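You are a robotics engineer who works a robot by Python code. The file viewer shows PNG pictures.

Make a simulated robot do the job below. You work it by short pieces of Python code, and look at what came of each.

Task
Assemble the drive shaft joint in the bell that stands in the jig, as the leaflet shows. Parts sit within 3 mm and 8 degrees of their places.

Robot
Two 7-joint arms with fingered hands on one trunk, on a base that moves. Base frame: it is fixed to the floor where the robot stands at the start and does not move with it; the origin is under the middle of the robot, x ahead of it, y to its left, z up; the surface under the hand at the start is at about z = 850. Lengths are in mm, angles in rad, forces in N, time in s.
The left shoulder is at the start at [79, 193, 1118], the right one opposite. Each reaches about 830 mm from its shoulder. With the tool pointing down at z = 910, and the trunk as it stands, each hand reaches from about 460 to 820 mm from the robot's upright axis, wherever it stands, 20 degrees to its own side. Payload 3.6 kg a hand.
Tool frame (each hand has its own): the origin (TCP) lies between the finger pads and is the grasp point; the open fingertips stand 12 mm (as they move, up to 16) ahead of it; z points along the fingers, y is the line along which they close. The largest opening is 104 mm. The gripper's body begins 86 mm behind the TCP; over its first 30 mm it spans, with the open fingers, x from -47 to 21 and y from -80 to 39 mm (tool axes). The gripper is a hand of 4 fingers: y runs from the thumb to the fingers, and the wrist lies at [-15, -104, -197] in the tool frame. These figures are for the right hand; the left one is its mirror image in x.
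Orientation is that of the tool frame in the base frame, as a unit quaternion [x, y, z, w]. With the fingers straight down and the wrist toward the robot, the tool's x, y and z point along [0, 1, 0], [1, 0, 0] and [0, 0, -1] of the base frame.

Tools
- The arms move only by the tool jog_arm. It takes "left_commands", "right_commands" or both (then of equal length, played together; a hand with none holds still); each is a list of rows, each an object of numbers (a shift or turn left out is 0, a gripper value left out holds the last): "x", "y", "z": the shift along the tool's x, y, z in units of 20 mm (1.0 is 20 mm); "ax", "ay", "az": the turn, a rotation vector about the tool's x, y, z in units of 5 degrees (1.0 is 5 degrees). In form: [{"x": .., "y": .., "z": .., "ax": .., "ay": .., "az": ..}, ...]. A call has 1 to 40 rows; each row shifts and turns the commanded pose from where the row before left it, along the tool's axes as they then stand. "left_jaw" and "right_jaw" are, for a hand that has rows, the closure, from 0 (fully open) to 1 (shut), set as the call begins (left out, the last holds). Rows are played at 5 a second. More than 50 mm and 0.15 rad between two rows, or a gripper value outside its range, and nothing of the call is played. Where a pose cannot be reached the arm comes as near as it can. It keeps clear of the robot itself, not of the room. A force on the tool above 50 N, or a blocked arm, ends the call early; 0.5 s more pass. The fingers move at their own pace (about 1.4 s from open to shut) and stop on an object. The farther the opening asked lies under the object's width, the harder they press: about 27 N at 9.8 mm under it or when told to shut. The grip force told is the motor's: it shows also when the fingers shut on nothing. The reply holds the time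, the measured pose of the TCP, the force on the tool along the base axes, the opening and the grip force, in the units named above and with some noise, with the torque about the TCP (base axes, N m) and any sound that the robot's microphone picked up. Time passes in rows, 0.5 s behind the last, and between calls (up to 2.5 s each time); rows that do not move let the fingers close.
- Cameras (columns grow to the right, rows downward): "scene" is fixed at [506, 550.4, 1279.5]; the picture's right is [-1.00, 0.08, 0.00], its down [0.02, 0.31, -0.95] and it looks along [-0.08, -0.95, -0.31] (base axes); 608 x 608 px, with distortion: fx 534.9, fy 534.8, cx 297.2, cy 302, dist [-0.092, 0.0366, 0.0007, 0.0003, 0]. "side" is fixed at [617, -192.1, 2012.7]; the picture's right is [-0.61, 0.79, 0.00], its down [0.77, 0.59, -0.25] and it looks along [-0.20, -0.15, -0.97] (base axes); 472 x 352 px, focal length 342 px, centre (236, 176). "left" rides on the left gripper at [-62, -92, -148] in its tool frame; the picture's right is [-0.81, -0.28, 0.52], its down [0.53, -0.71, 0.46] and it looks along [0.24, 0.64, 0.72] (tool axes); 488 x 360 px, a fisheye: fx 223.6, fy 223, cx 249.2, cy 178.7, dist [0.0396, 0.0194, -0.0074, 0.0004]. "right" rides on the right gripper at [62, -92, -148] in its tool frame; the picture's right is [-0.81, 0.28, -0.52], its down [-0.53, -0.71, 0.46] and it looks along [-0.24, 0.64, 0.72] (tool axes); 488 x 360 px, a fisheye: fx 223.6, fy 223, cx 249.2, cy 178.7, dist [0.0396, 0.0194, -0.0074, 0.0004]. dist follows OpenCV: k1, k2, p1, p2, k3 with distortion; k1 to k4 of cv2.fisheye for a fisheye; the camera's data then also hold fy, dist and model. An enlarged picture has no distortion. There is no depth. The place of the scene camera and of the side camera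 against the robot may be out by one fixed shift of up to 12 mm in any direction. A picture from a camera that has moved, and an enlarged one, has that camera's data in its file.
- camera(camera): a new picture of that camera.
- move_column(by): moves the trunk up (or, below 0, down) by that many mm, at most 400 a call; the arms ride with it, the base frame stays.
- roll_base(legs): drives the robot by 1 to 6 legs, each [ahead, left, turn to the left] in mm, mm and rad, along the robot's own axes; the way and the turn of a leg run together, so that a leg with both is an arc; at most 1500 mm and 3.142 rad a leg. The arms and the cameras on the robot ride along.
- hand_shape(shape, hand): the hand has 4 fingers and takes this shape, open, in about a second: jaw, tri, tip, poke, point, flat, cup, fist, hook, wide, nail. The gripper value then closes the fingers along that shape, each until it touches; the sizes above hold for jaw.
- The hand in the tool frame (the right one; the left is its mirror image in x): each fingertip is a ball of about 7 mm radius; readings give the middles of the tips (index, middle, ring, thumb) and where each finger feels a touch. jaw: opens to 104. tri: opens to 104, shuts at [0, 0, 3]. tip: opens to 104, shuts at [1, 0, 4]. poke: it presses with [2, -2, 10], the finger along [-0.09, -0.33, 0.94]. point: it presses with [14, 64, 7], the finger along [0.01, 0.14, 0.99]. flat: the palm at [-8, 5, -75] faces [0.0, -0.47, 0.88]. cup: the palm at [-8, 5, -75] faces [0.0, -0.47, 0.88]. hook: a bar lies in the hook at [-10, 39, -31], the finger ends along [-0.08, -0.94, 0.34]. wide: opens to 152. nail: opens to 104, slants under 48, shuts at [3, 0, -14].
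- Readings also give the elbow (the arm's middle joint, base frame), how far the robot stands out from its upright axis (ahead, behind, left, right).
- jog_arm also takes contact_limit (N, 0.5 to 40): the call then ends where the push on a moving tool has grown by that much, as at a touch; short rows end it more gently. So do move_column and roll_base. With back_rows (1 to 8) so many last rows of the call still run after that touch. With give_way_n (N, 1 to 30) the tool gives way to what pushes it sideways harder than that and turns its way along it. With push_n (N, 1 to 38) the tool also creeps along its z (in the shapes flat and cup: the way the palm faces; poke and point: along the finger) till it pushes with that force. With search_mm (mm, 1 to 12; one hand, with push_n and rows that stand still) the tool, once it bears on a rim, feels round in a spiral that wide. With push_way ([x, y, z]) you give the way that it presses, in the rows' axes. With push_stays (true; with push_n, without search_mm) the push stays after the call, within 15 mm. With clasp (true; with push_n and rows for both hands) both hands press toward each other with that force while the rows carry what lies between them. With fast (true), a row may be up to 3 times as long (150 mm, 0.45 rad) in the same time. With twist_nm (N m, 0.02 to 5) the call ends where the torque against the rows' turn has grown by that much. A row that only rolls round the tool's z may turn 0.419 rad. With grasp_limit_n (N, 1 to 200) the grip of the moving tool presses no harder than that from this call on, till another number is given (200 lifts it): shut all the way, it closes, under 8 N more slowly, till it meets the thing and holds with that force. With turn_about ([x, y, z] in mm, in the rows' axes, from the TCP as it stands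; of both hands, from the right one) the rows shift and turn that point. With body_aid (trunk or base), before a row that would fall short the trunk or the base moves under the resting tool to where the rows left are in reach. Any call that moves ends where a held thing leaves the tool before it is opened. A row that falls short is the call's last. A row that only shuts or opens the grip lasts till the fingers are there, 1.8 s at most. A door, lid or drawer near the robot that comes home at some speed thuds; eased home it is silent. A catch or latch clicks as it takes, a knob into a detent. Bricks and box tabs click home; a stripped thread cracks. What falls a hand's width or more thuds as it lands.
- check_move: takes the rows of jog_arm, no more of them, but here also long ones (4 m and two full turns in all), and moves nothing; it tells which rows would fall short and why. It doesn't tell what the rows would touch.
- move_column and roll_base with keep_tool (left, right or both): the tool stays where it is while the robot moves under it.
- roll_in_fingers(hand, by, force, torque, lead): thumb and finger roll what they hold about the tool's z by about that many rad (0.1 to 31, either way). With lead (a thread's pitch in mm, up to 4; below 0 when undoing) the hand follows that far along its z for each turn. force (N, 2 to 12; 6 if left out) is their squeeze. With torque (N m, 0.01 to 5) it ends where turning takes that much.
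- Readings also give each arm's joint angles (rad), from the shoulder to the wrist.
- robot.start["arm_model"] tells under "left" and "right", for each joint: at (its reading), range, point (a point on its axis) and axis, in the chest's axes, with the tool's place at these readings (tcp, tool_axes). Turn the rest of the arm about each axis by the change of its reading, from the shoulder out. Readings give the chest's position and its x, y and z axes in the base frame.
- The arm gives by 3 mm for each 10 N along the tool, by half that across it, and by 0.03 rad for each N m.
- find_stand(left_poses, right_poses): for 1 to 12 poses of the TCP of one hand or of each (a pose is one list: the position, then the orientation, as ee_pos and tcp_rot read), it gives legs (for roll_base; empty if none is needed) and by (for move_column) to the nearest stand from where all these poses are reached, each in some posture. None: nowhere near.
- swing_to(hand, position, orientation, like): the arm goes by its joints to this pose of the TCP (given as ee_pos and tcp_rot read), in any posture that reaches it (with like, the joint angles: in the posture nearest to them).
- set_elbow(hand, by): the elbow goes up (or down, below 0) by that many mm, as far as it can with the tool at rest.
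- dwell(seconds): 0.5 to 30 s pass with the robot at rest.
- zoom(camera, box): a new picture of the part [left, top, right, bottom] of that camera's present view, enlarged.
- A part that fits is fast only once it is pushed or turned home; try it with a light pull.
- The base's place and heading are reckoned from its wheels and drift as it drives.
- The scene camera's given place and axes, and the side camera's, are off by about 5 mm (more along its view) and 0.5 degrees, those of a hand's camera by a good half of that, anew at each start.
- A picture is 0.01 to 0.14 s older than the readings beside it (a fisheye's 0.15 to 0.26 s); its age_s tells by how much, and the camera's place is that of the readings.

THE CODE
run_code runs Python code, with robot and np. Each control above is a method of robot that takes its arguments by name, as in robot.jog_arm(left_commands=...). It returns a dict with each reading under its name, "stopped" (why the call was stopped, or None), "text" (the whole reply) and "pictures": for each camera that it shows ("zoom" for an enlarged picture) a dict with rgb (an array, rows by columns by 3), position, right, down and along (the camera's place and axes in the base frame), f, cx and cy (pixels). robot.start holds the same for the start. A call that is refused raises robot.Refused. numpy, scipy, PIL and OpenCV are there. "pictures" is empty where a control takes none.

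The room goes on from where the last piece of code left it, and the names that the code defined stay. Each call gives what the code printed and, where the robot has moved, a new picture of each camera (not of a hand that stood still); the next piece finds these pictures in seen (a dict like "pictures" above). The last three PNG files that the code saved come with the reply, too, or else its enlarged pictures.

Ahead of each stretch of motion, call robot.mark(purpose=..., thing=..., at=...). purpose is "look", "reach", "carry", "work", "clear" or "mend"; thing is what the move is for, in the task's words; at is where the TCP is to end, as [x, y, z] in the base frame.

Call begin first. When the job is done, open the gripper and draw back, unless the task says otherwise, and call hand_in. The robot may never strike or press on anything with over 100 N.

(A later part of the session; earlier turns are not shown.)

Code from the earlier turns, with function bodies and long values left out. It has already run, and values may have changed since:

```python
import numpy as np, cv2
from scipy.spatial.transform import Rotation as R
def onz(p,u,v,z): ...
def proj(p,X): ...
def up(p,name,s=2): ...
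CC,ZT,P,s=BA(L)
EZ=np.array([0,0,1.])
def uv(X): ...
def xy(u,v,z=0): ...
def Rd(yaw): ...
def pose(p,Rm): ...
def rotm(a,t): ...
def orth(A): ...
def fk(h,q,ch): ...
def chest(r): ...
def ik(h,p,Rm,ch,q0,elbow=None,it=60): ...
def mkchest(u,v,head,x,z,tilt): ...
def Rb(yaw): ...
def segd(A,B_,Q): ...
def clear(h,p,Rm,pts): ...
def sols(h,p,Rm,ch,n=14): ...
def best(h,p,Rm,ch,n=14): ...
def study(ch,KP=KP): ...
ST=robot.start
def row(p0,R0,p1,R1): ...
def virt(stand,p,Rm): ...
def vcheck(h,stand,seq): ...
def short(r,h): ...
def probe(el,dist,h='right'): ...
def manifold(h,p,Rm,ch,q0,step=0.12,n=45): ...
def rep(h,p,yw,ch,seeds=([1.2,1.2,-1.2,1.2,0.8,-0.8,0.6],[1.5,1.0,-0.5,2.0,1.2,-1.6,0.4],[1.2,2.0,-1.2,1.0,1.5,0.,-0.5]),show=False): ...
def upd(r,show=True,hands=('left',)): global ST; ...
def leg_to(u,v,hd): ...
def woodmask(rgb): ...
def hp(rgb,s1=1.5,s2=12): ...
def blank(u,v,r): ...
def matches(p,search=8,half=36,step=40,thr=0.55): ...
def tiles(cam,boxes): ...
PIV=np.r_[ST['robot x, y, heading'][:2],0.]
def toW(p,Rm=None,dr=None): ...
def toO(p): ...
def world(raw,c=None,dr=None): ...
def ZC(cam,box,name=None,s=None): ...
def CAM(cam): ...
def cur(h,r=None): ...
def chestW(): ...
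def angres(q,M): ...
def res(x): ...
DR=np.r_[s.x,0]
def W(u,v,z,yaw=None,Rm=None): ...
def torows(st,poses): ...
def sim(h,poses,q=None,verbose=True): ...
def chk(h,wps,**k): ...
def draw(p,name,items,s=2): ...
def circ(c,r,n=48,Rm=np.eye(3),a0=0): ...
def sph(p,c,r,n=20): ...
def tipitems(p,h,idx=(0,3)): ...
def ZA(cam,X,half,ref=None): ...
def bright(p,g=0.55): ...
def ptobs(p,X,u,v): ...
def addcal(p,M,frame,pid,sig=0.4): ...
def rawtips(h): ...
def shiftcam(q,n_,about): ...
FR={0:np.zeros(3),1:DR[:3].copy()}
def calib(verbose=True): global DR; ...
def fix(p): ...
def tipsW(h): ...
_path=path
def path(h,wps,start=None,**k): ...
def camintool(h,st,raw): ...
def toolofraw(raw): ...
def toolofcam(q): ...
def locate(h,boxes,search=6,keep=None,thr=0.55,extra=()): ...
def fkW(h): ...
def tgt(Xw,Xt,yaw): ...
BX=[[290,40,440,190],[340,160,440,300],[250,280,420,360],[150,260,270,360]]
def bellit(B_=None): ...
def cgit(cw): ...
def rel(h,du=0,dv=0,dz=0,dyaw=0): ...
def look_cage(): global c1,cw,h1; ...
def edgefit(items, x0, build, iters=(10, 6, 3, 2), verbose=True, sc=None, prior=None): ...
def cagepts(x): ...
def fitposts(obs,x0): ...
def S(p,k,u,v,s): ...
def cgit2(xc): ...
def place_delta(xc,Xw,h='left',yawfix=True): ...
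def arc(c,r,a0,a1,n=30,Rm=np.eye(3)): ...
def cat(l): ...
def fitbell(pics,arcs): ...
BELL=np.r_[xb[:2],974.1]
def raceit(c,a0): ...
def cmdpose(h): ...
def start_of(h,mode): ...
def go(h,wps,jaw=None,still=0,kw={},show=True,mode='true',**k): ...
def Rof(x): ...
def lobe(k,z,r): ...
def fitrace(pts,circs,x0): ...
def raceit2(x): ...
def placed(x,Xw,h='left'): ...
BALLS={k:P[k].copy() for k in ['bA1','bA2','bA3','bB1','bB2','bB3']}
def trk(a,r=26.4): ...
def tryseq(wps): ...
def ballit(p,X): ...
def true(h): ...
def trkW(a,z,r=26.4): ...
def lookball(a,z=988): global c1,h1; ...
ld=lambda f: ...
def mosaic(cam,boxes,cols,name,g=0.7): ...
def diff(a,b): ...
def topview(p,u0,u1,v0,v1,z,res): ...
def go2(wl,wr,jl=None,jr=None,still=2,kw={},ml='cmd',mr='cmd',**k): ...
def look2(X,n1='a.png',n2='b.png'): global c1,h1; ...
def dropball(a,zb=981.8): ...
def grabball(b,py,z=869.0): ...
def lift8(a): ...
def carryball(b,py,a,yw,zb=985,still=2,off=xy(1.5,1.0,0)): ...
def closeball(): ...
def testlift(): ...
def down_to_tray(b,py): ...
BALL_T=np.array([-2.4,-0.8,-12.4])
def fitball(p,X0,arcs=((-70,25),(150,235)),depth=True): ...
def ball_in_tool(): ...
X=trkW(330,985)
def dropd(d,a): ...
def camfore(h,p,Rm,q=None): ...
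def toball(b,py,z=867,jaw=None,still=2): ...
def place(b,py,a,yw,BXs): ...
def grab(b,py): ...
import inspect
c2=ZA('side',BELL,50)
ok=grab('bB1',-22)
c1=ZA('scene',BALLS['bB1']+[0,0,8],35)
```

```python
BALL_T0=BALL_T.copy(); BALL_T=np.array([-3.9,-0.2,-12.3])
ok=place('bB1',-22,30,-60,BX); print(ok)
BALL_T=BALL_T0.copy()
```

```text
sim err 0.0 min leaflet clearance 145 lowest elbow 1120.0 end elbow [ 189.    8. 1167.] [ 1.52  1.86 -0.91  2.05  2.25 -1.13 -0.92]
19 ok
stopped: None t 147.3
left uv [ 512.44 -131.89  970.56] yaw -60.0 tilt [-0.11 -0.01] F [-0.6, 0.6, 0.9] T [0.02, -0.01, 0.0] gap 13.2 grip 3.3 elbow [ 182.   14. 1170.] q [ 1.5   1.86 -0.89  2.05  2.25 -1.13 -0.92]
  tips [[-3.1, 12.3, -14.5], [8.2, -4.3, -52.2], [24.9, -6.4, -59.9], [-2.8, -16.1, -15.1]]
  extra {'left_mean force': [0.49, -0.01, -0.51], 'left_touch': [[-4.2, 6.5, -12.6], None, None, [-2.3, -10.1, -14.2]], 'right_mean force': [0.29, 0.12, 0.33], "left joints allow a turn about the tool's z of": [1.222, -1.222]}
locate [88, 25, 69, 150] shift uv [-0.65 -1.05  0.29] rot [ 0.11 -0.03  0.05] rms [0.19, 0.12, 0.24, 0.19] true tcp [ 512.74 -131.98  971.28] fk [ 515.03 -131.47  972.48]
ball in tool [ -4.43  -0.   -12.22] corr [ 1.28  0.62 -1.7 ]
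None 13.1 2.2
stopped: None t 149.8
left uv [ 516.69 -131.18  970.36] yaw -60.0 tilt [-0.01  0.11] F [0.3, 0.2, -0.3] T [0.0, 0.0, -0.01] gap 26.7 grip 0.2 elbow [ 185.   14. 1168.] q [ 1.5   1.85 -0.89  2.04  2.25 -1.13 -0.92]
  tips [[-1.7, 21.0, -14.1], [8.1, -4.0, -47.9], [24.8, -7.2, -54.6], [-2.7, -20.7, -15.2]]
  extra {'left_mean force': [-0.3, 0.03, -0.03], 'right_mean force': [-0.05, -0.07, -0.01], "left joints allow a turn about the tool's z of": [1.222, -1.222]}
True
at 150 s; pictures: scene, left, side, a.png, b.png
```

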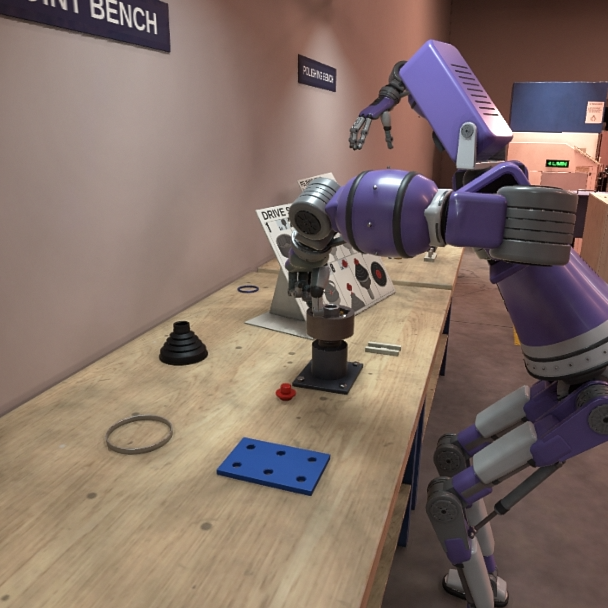

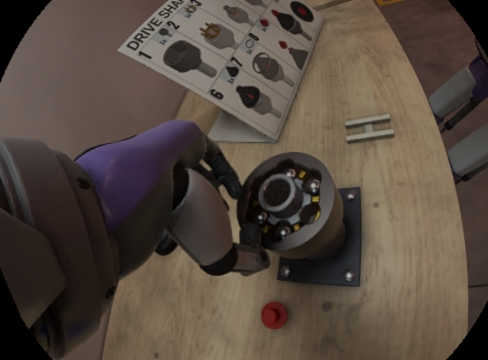

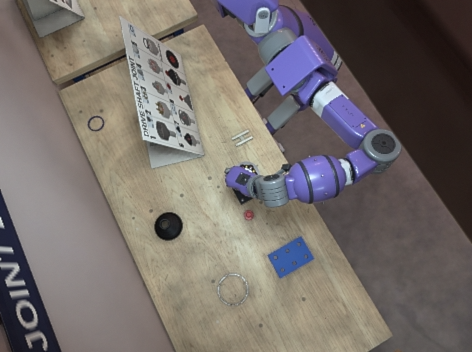

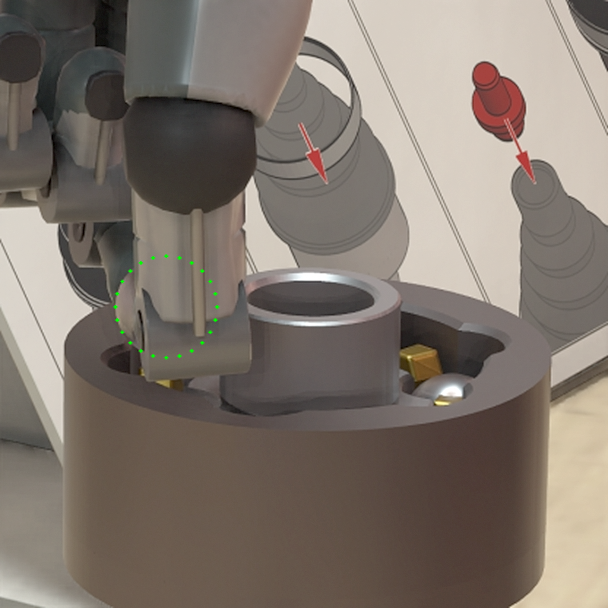

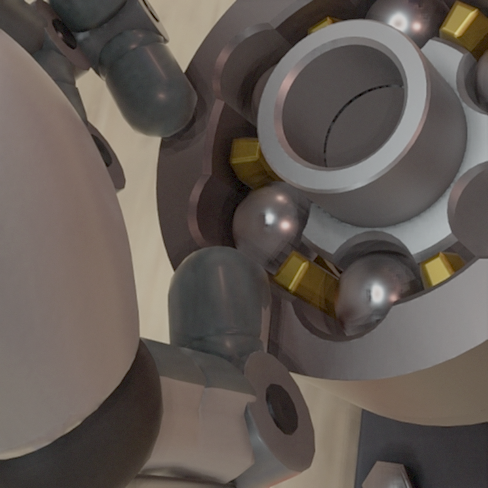

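```python
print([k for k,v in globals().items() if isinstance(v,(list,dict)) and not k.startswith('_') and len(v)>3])
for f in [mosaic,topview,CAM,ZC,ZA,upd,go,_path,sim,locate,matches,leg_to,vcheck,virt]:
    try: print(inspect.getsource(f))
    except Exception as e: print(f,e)
s=CAM('scene'); up(bright(s,.6),'a.png',2)
s2=CAM('side'); up(bright(s2,.5),'b.png',2)
s3=CAM('right'); up(bright(s3,.6),'c.png',2)
```

```text
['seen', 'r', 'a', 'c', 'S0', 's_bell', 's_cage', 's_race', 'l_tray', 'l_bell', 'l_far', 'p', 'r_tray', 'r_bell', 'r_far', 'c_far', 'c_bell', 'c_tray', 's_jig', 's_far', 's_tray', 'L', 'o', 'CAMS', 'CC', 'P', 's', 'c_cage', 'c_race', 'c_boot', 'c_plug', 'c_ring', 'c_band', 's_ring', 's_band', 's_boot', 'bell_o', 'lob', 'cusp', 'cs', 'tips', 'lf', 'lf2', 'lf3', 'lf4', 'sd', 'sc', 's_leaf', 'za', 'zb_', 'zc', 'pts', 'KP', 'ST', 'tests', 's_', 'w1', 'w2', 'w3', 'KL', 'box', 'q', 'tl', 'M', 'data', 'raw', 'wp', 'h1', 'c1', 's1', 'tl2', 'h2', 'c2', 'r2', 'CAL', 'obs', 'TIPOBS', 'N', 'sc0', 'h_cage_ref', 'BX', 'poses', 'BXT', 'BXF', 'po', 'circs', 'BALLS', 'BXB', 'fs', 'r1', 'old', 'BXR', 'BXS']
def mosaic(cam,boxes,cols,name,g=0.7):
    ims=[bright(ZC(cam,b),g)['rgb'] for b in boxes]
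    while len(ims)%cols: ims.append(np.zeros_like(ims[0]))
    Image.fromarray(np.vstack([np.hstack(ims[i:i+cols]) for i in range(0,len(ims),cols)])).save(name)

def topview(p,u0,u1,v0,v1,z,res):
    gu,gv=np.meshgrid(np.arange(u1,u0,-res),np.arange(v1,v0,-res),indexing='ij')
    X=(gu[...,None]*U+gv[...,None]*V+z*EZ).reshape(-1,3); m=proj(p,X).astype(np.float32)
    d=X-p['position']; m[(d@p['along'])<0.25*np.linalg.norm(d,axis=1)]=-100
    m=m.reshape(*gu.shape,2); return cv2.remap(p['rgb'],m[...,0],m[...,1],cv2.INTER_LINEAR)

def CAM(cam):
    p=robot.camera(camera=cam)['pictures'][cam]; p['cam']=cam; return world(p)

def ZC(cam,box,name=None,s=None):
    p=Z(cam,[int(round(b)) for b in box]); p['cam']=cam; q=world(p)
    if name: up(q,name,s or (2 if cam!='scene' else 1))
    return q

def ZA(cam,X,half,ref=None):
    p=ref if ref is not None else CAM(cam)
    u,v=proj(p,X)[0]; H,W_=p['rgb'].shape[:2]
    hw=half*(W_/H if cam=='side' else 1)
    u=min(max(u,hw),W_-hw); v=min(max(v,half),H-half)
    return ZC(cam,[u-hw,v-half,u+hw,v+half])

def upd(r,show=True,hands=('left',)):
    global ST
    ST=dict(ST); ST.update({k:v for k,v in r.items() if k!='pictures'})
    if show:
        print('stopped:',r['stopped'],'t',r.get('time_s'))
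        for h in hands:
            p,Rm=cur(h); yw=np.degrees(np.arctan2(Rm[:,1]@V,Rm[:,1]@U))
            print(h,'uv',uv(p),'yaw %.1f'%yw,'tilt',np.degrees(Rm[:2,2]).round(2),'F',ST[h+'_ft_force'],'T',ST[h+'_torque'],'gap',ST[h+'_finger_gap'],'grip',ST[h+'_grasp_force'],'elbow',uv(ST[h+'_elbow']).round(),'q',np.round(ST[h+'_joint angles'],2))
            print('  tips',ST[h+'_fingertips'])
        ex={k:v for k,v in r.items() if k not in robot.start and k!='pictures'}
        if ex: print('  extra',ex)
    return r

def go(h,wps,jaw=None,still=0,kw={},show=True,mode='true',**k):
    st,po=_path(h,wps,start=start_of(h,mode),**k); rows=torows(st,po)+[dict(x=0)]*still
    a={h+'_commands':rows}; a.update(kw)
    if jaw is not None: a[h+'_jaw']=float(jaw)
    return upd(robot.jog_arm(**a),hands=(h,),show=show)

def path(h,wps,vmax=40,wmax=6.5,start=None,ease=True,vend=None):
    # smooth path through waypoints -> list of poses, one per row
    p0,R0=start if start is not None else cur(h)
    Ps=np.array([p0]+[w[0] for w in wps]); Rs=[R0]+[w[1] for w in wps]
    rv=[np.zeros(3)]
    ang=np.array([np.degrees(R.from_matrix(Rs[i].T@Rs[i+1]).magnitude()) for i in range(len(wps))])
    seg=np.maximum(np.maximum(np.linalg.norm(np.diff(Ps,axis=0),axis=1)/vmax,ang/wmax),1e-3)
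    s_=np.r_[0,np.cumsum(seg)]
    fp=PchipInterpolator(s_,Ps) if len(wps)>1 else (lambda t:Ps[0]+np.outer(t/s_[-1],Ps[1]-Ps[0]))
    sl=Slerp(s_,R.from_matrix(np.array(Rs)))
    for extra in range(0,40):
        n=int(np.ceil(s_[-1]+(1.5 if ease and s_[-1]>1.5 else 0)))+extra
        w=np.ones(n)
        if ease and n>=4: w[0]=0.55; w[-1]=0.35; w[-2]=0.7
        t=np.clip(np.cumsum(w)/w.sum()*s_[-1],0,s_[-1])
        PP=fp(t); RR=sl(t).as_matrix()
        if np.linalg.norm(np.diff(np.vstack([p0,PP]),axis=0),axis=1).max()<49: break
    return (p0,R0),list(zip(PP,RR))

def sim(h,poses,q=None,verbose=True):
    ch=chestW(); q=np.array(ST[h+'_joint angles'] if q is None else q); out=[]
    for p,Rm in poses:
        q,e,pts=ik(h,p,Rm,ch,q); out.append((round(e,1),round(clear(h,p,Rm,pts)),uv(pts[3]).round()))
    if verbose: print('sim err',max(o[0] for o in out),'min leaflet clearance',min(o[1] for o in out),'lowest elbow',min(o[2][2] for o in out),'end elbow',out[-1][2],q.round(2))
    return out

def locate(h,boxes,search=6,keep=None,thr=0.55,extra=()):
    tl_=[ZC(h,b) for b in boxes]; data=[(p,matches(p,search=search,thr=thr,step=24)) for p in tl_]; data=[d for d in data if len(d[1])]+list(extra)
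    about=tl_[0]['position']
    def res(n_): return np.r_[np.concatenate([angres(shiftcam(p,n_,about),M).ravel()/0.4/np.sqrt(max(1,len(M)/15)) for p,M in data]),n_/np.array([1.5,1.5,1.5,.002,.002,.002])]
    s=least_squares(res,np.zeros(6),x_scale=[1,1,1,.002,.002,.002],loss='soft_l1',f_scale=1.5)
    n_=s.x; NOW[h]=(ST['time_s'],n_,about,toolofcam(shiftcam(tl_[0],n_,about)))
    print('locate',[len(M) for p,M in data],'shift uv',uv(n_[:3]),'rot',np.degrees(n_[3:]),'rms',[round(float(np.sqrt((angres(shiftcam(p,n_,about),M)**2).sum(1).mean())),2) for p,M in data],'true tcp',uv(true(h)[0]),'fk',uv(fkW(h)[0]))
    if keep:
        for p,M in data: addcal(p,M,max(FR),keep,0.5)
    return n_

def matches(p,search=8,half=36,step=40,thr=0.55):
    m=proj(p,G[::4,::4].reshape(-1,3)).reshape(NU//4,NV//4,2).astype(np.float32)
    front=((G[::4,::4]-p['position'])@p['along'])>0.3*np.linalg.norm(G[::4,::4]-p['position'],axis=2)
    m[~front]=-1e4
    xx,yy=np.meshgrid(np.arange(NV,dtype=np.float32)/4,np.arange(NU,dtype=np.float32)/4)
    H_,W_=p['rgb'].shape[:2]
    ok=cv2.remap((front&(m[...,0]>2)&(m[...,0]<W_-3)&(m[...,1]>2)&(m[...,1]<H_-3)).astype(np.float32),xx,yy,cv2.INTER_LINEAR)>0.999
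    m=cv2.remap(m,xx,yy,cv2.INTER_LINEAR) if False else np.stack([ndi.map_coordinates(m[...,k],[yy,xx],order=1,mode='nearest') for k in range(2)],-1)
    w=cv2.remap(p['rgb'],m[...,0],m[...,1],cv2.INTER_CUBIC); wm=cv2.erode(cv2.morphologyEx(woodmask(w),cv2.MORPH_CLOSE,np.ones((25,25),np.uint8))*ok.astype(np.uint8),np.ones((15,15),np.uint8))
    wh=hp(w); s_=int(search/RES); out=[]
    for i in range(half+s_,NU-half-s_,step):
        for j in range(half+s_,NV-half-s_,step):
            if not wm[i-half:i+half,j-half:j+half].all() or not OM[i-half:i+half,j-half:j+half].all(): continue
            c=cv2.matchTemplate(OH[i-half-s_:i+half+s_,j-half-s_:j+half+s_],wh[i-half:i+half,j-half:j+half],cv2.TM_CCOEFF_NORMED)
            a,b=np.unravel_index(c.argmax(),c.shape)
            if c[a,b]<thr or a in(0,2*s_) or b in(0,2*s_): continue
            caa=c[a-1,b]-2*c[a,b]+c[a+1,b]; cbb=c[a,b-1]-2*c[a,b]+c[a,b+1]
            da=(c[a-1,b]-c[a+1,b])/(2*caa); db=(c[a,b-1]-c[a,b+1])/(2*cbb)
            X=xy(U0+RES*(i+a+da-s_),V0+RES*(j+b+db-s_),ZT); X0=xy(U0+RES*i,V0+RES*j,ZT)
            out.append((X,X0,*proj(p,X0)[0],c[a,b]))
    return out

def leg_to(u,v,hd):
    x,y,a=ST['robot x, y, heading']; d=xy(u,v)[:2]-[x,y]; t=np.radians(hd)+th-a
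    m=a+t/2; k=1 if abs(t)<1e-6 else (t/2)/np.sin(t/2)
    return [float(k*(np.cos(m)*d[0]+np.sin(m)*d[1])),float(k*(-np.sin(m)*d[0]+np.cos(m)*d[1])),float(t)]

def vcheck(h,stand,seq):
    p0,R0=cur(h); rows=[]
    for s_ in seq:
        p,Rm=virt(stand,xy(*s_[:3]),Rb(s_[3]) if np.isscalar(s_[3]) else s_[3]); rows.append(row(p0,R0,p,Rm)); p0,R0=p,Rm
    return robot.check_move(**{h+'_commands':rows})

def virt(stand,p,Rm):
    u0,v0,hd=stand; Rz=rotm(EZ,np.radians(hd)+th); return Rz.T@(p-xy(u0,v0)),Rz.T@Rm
at 150 s; pictures: a.png, b.png, c.png
```

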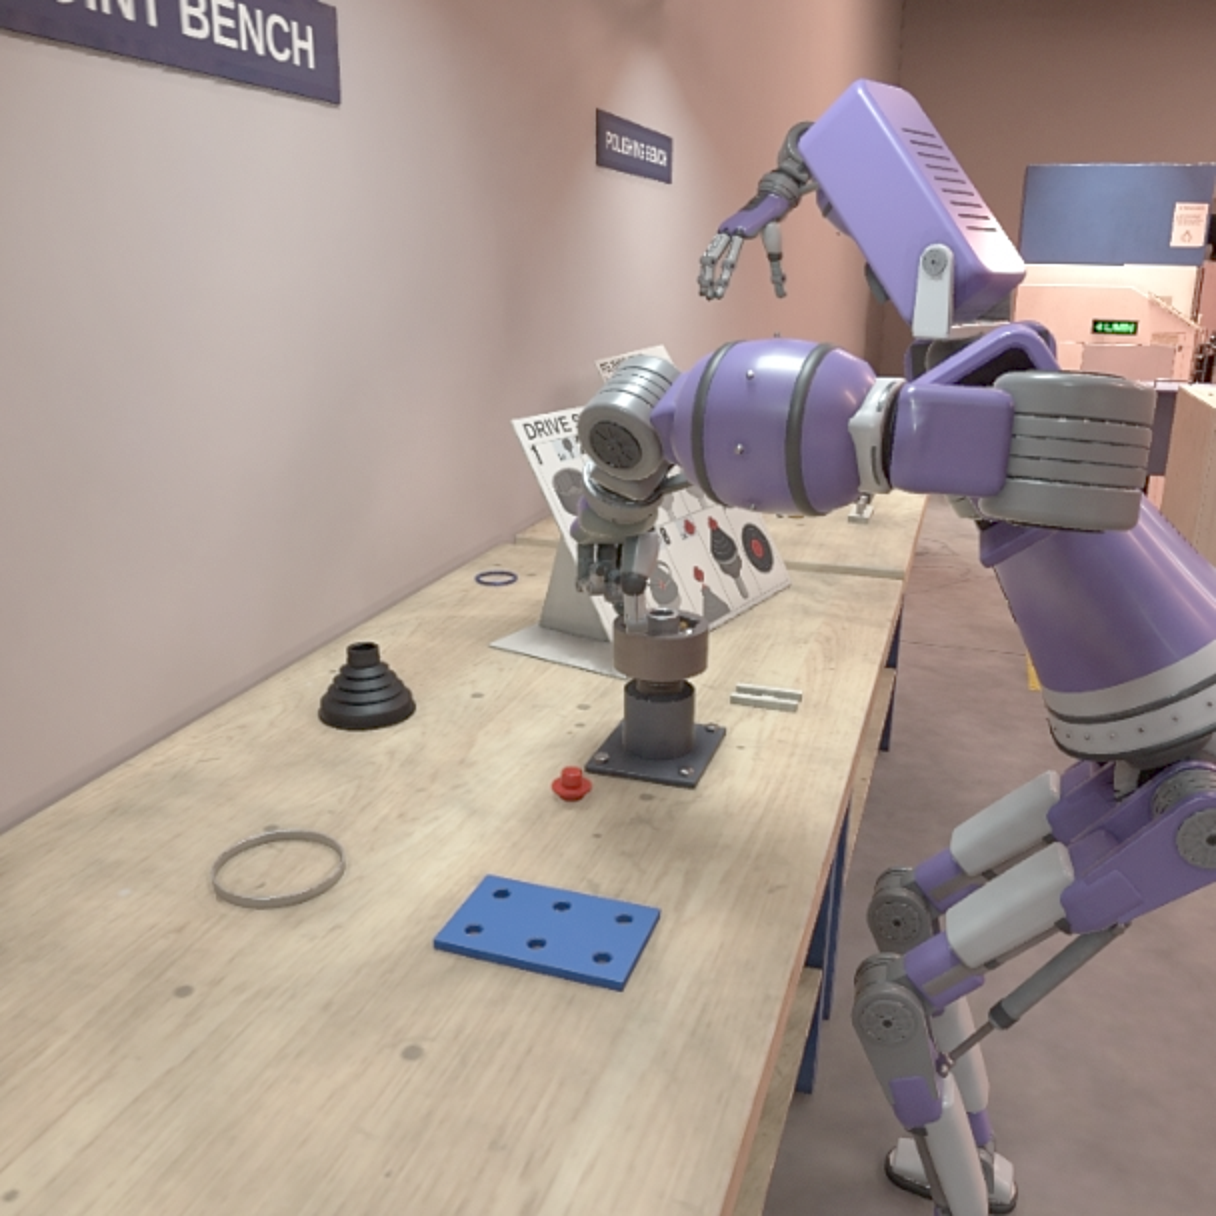

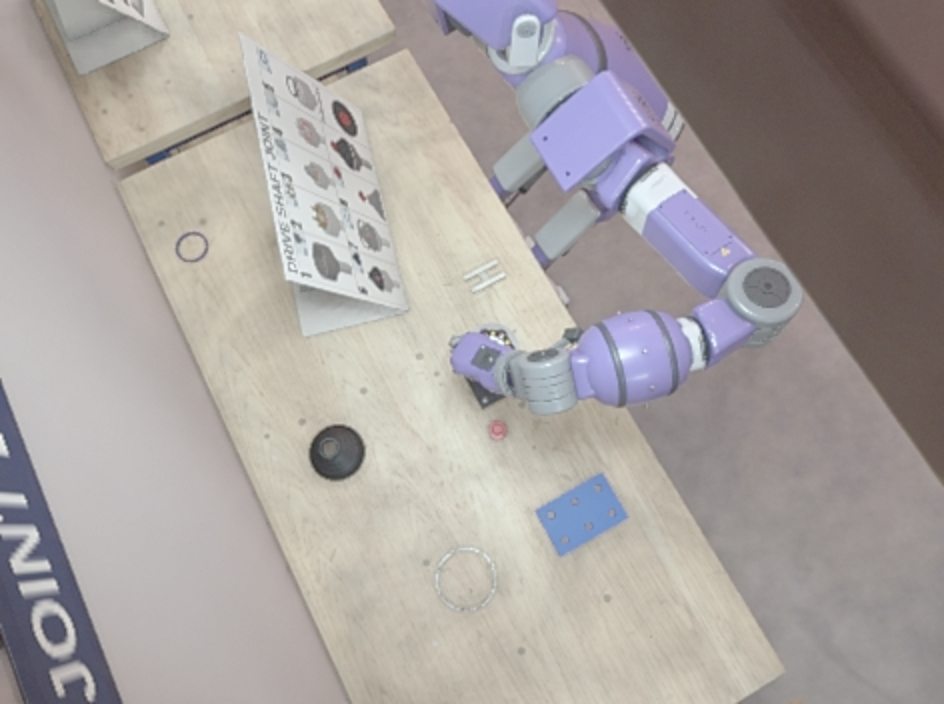

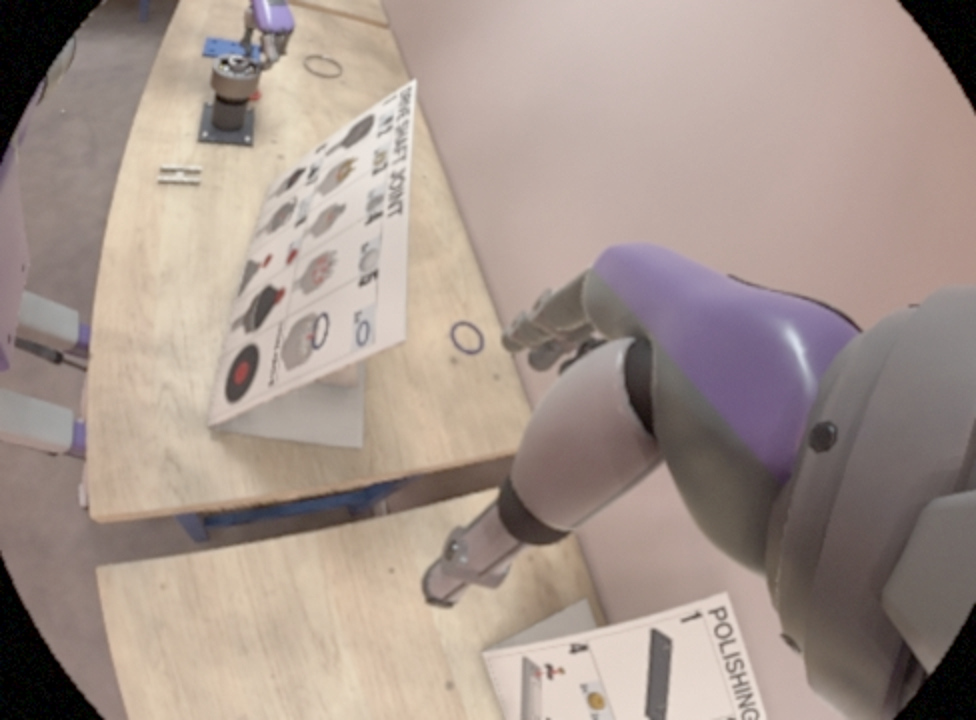

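```python
z1=ZC('right',[0,25,81,85]); up(bright(z1,.6),'a.png',2)
X=onz(s3,[31.5,55],8.5); print(X,uv(X))
z2=ZA('side',X if np.ndim(X)==1 else X[0],30); up(bright(z2,.6),'b.png',2)
```

```text
Traceback (most recent call last):
  File "code103", line 2, in <module>
    X=onz(s3,[31.5,55],8.5); print(X,uv(X))
TypeError: onz() missing 1 required positional argument: 'z'
at 150 s; pictures: a.png
```

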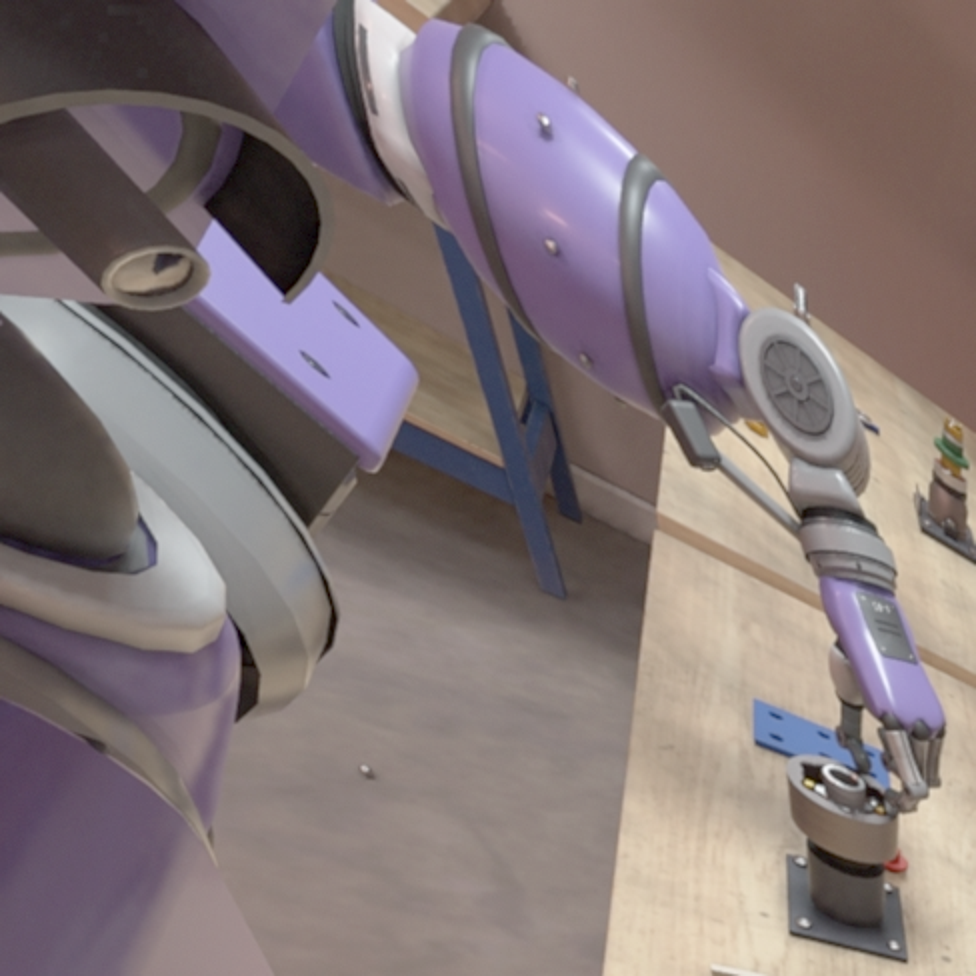

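```python
X=onz(z1,367/2,771/2,8.5); print(X,uv(X))
z1b=ZC('right',[22,45,42,65]); up(bright(z1b,.6),'a.png',2)
print(proj(s2,X),proj(s,X))
z2=ZA('side',X,30); draw(bright(z2,.6),'b.png',ballit(z2,X),2)
z3=ZA('scene',X,50); draw(bright(z3,.6),'c.png',ballit(z3,X),1)
```

```text
[ 201.46 1079.86    8.5 ] [-250.51 1069.54    8.5 ]
[[472.68 348.28]] [[ -2942639.09 -11413102.57]]
at 150 s; pictures: a.png, b.png, c.png
```

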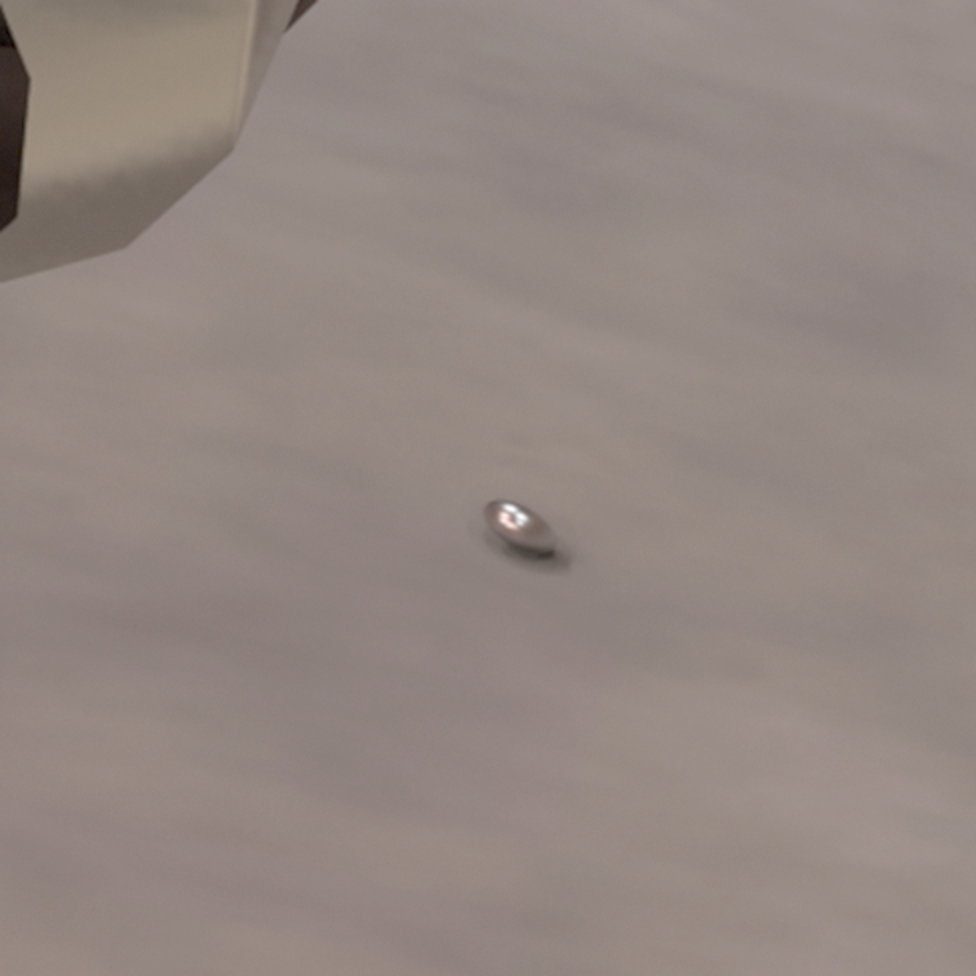

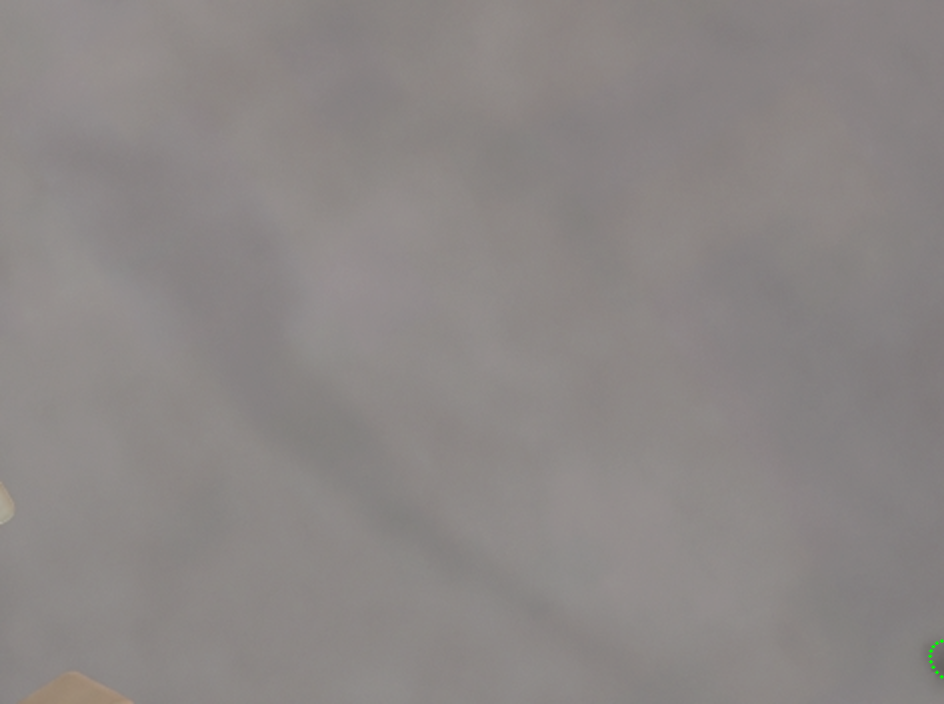

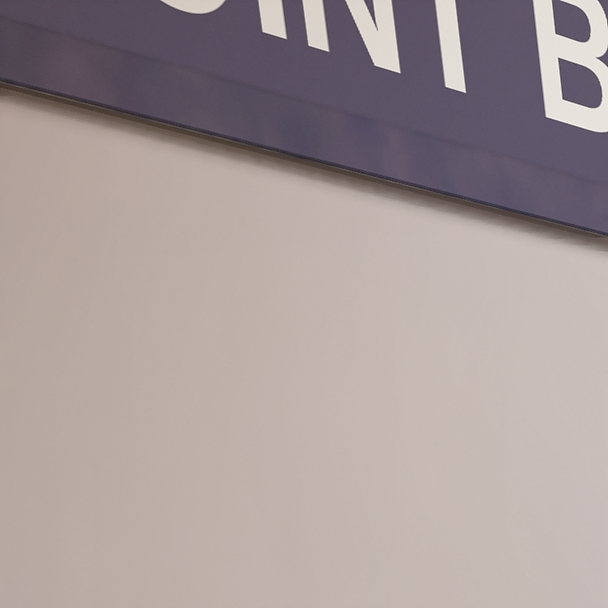

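```python
FB=X.copy()
print({k:ST[k] for k in ST if 'chest' in k or 'trunk' in k or 'stands' in k or 'column' in k or 'heading' in k})
print(list(ST.keys()))
def quat(Rm): return [float(a) for a in R.from_matrix(Rm).as_quat()]
for h in ('left','right'):
  for yw in (90,45,135,0):
    pose=[float(a) for a in toO(FB)[:2]]+[-6.0]+quat(Rb(yw))
    try:
        r=robot.find_stand(**{h+'_poses':[pose]}); print(h,yw,r['text'][:400])
    except Exception as e: print(h,yw,'ERR',e)
```

```text
{'trunk travel left (down, up)': [-348.0, 189.0], 'robot x, y, heading': [-53.7, -512.2, -0.391], 'stands out': [483.0, 274.0, 579.0, 562.0], 'chest position': [5.5, -532.4, 1126.8], 'chest axes': [[0.7843, -0.3283, -0.5264], [0.3862, 0.9224, 0.0], [0.4856, -0.2033, 0.8502]]}
['stopped', 'text', 'time_s', 'left_ee_pos', 'left_tcp_rot', 'left_ft_force', 'left_torque', 'left_finger_gap', 'left_grasp_force', 'left_shape', 'left_fingertips', 'left_joint angles', 'left_elbow', 'right_ee_pos', 'right_tcp_rot', 'right_ft_force', 'right_torque', 'right_finger_gap', 'right_grasp_force', 'right_shape', 'right_fingertips', 'right_joint angles', 'right_elbow', 'trunk travel left (down, up)', 'robot x, y, heading', 'stands out', 'chest position', 'chest axes', 'pictures', 'arm_model', "left joints allow a turn about the tool's z of", 'left_mean force', 'left_touch', 'right_mean force', 'stopped in row 5 (left hand)', 'stopped in row 1 (left hand)', "right joints allow a turn about the tool's z of", 'stopped in row 8 (left hand)', 'stopped in row 11 (left hand)', 'stopped in row 9 (left hand)']
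left 90 legs: None
by: None
left 45 legs: None
by: None
left 135 legs: None
by: None
left 0 legs: None
by: None
right 90 legs: None
by: None
right 45 legs: None
by: None
right 135 legs: None
by: None
right 0 legs: None
by: None
at 150 s; pictures: scene, side
```

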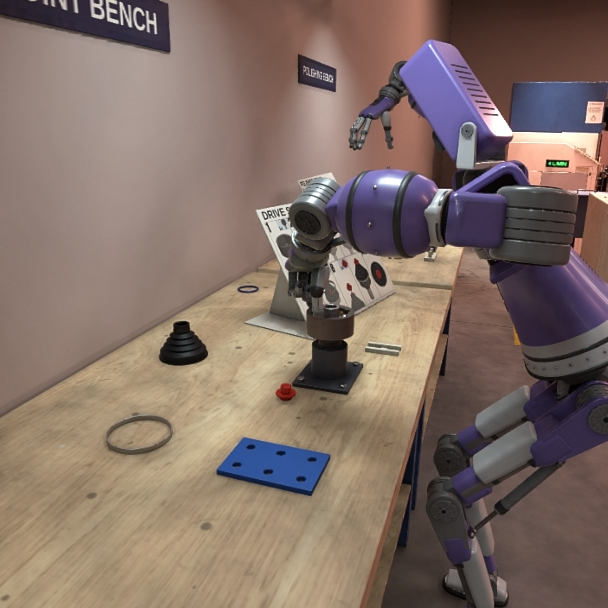

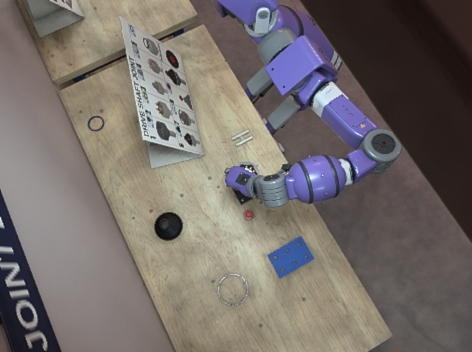

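```python
import time
x0,y0,a0=ST['robot x, y, heading']; Rr=rotm(EZ,a0)
def rob(x,y,z): return np.array([x0,y0,0])+Rr@np.array([x,y,z])
def Rrob(yaw,tilt=0,roll=0):
    c,s=np.cos(np.radians(yaw)),np.sin(np.radians(yaw))
    Rm=np.array([[-s,c,0],[c,s,0],[0,0,-1.]]).T
    return Rr@Rm@rotm(np.array([1.,0,0]),np.radians(tilt))@rotm(np.array([0,1.,0]),np.radians(roll))
print(np.linalg.det(Rrob(0)))
for z in (400,250,150,80,30,-6):
    t0=time.time()
    r=robot.find_stand(left_poses=[[float(a) for a in rob(300,300,z)]+quat(Rrob(0))]); print(z,r['text'].replace('\n',' | '),round(time.time()-t0,1))
```

```text
1.0
400 legs: [] | by: -100.0 0.2
250 legs: [] | by: -200.0 0.3
150 legs: [] | by: -300.0 0.5
80 legs: [] | by: -300.0 0.3
30 legs: None | by: None 0.2
-6 legs: None | by: None 0.2
at 150 s; pictures: scene, side
```

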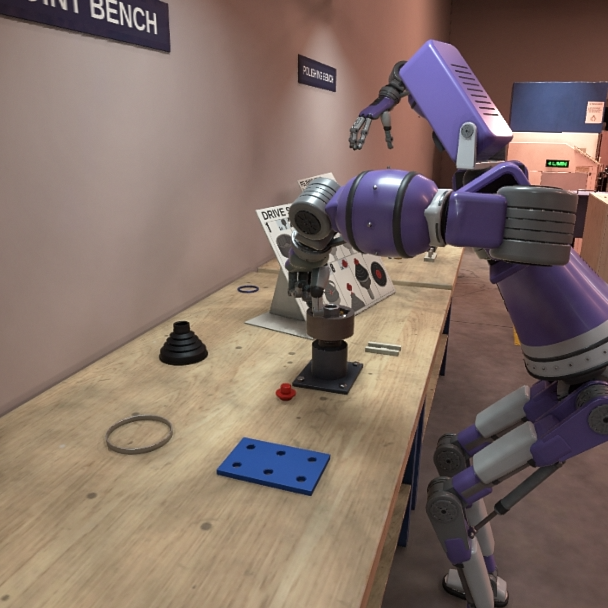

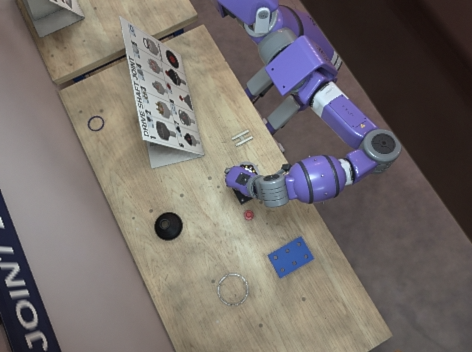

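```python
def fs_(h,x,y,z,yaw,tilt,roll=0):
    r=robot.find_stand(**{h+'_poses':[[float(a) for a in rob(x,y,z)]+quat(Rrob(yaw,tilt,roll))]}); return r.get('legs'),r.get('by')
print(Rrob(0,20)[:,2]@Rr)
for tilt in (0,15,28,-15):
  for yaw in (0,-60,60):
    res=[]
    for z in (60,40,20,0,-20):
        l,b=fs_('left',300,300,z,yaw,tilt)
        res.append((z,None if l is None else np.round(l,2).tolist(),b))
        if l is None: break
    print(tilt,yaw,res)
```

```text
[-0.34  0.   -0.94]
0 0 [(60, [], -300.0), (40, [[-75.0, 375.0, 0.0], [0.0, 0.0, -1.05]], -300.0), (20, None, None)]
0 -60 [(60, [[-75.0, 375.0, 0.0], [0.0, 0.0, -1.05]], -300.0), (40, None, None)]
0 60 [(60, [], -300.0), (40, [[0.0, 375.0, 0.0], [0.0, 0.0, -1.57]], -300.0), (20, None, None)]
15 0 [(60, [], -300.0), (40, [], -300.0), (20, None, None)]
15 -60 [(60, [], -300.0), (40, [[-75.0, 300.0, 0.0], [0.0, 0.0, -1.05]], -300.0), (20, None, None)]
15 60 [(60, [], -300.0), (40, [], -300.0), (20, None, None)]
28 0 [(60, [], -300.0), (40, [[-75.0, 300.0, 0.0], [0.0, 0.0, -1.05]], -300.0), (20, None, None)]
28 -60 [(60, [], -300.0), (40, [[-75.0, 300.0, 0.0], [0.0, 0.0, -1.05]], -300.0), (20, None, None)]
28 60 [(60, [], -300.0), (40, [], -300.0), (20, [[0.0, 450.0, 0.0], [0.0, 0.0, -1.57]], -300.0), (0, None, None)]
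-15 0 [(60, None, None)]
-15 -60 [(60, None, None)]
-15 60 [(60, None, None)]
at 150 s; pictures: scene, side
```

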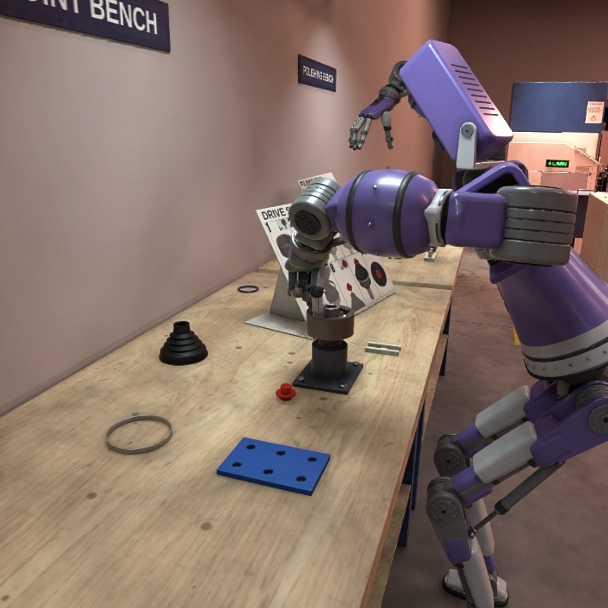

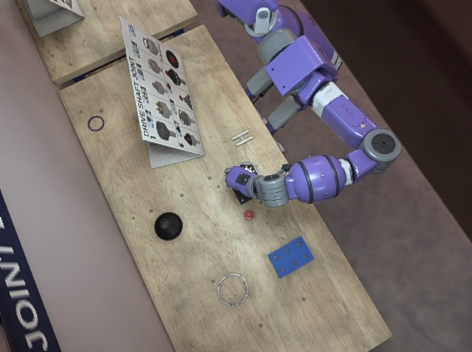

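```python
t0=time.time()
def zmin(h,wx,wy,yaw,tilt=0,zs=(45,40,35,30,25,20,15)):
    # wx,wy : wrist place in robot frame
    wt=np.array([15 if h=='left' else -15,-104,-197.]); o=Rr.T@(Rrob(yaw,tilt)@wt); best=None
    for z in zs:
        l,b=fs_(h,wx-o[0],wy-o[1],z,yaw,tilt)
        if l==[]: best=(z,b)
        else: break
    return best
for wy in (200,240,280):
    print(wy,[(wx,zmin('left',wx,wy,30)) for wx in (100,160,220,280)],round(time.time()-t0))
```

```text
200 [(100, None), (160, (40, -300.0)), (220, (45, -300.0)), (280, None)] 1
240 [(100, (45, -300.0)), (160, (40, -300.0)), (220, (45, -300.0)), (280, None)] 3
280 [(100, None), (160, (45, -300.0)), (220, None), (280, None)] 4
at 150 s; pictures: scene, side
```

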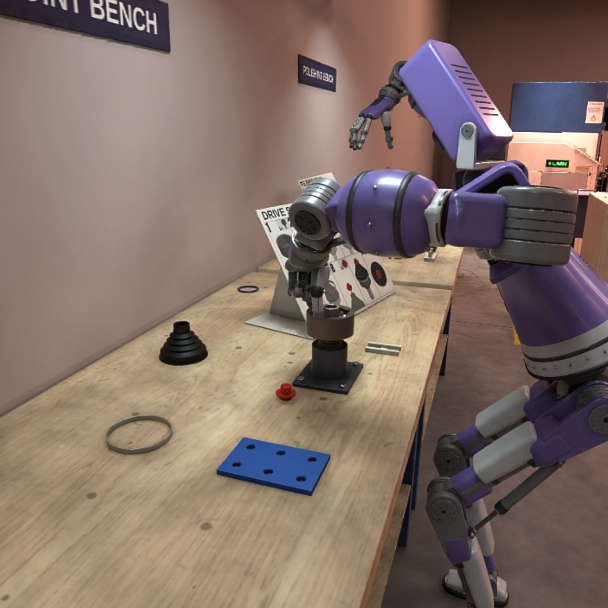

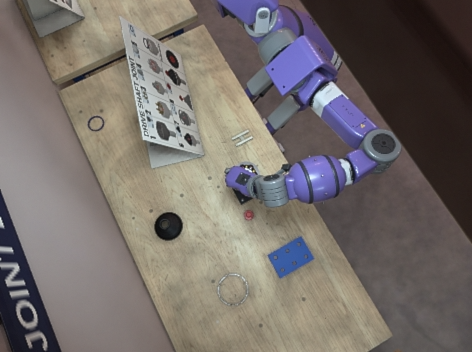

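```python
print('right',uv(cur('right')[0]),uv(ST['right_elbow']),ST['right_joint angles'])
print(proj(s3,np.array([506,550.4,1279.5])))
print(FR,DR,PIV,CC)
z=ZC('right',[0,0,200,150]); up(bright(z,.6),'a.png',2)
z=ZC('left',[330,0,488,360]); up(bright(z,.6),'b.png',2)
```

```text
right [ 564.35 -862.99 1237.06] [ 286.38 -947.07 1260.4 ] [0.403, 2.011, 0.747, 1.374, 2.386, -1.662, -0.585]
[[103.6  -91.83]]
{0: array([-0.38, -0.25,  0.  ]), 1: array([-3.14, -3.07, -0.01])} [-3.14 -3.07 -0.01 -1.54] [ -53.7 -512.     0. ] {'scene': array([-5.5 ,  3.59,  4.49,  0.  , -0.  ,  0.  ]), 'side': array([ 1.33,  2.95,  0.39, -0.01, -0.  , -0.  ]), 'left': array([ 0.37,  1.36, -1.37, -0.  , -0.  ,  0.  ]), 'right': array([-0.02, -1.4 ,  1.11,  0.  ,  0.  ,  0.  ])}
at 150 s; pictures: a.png, b.png
```

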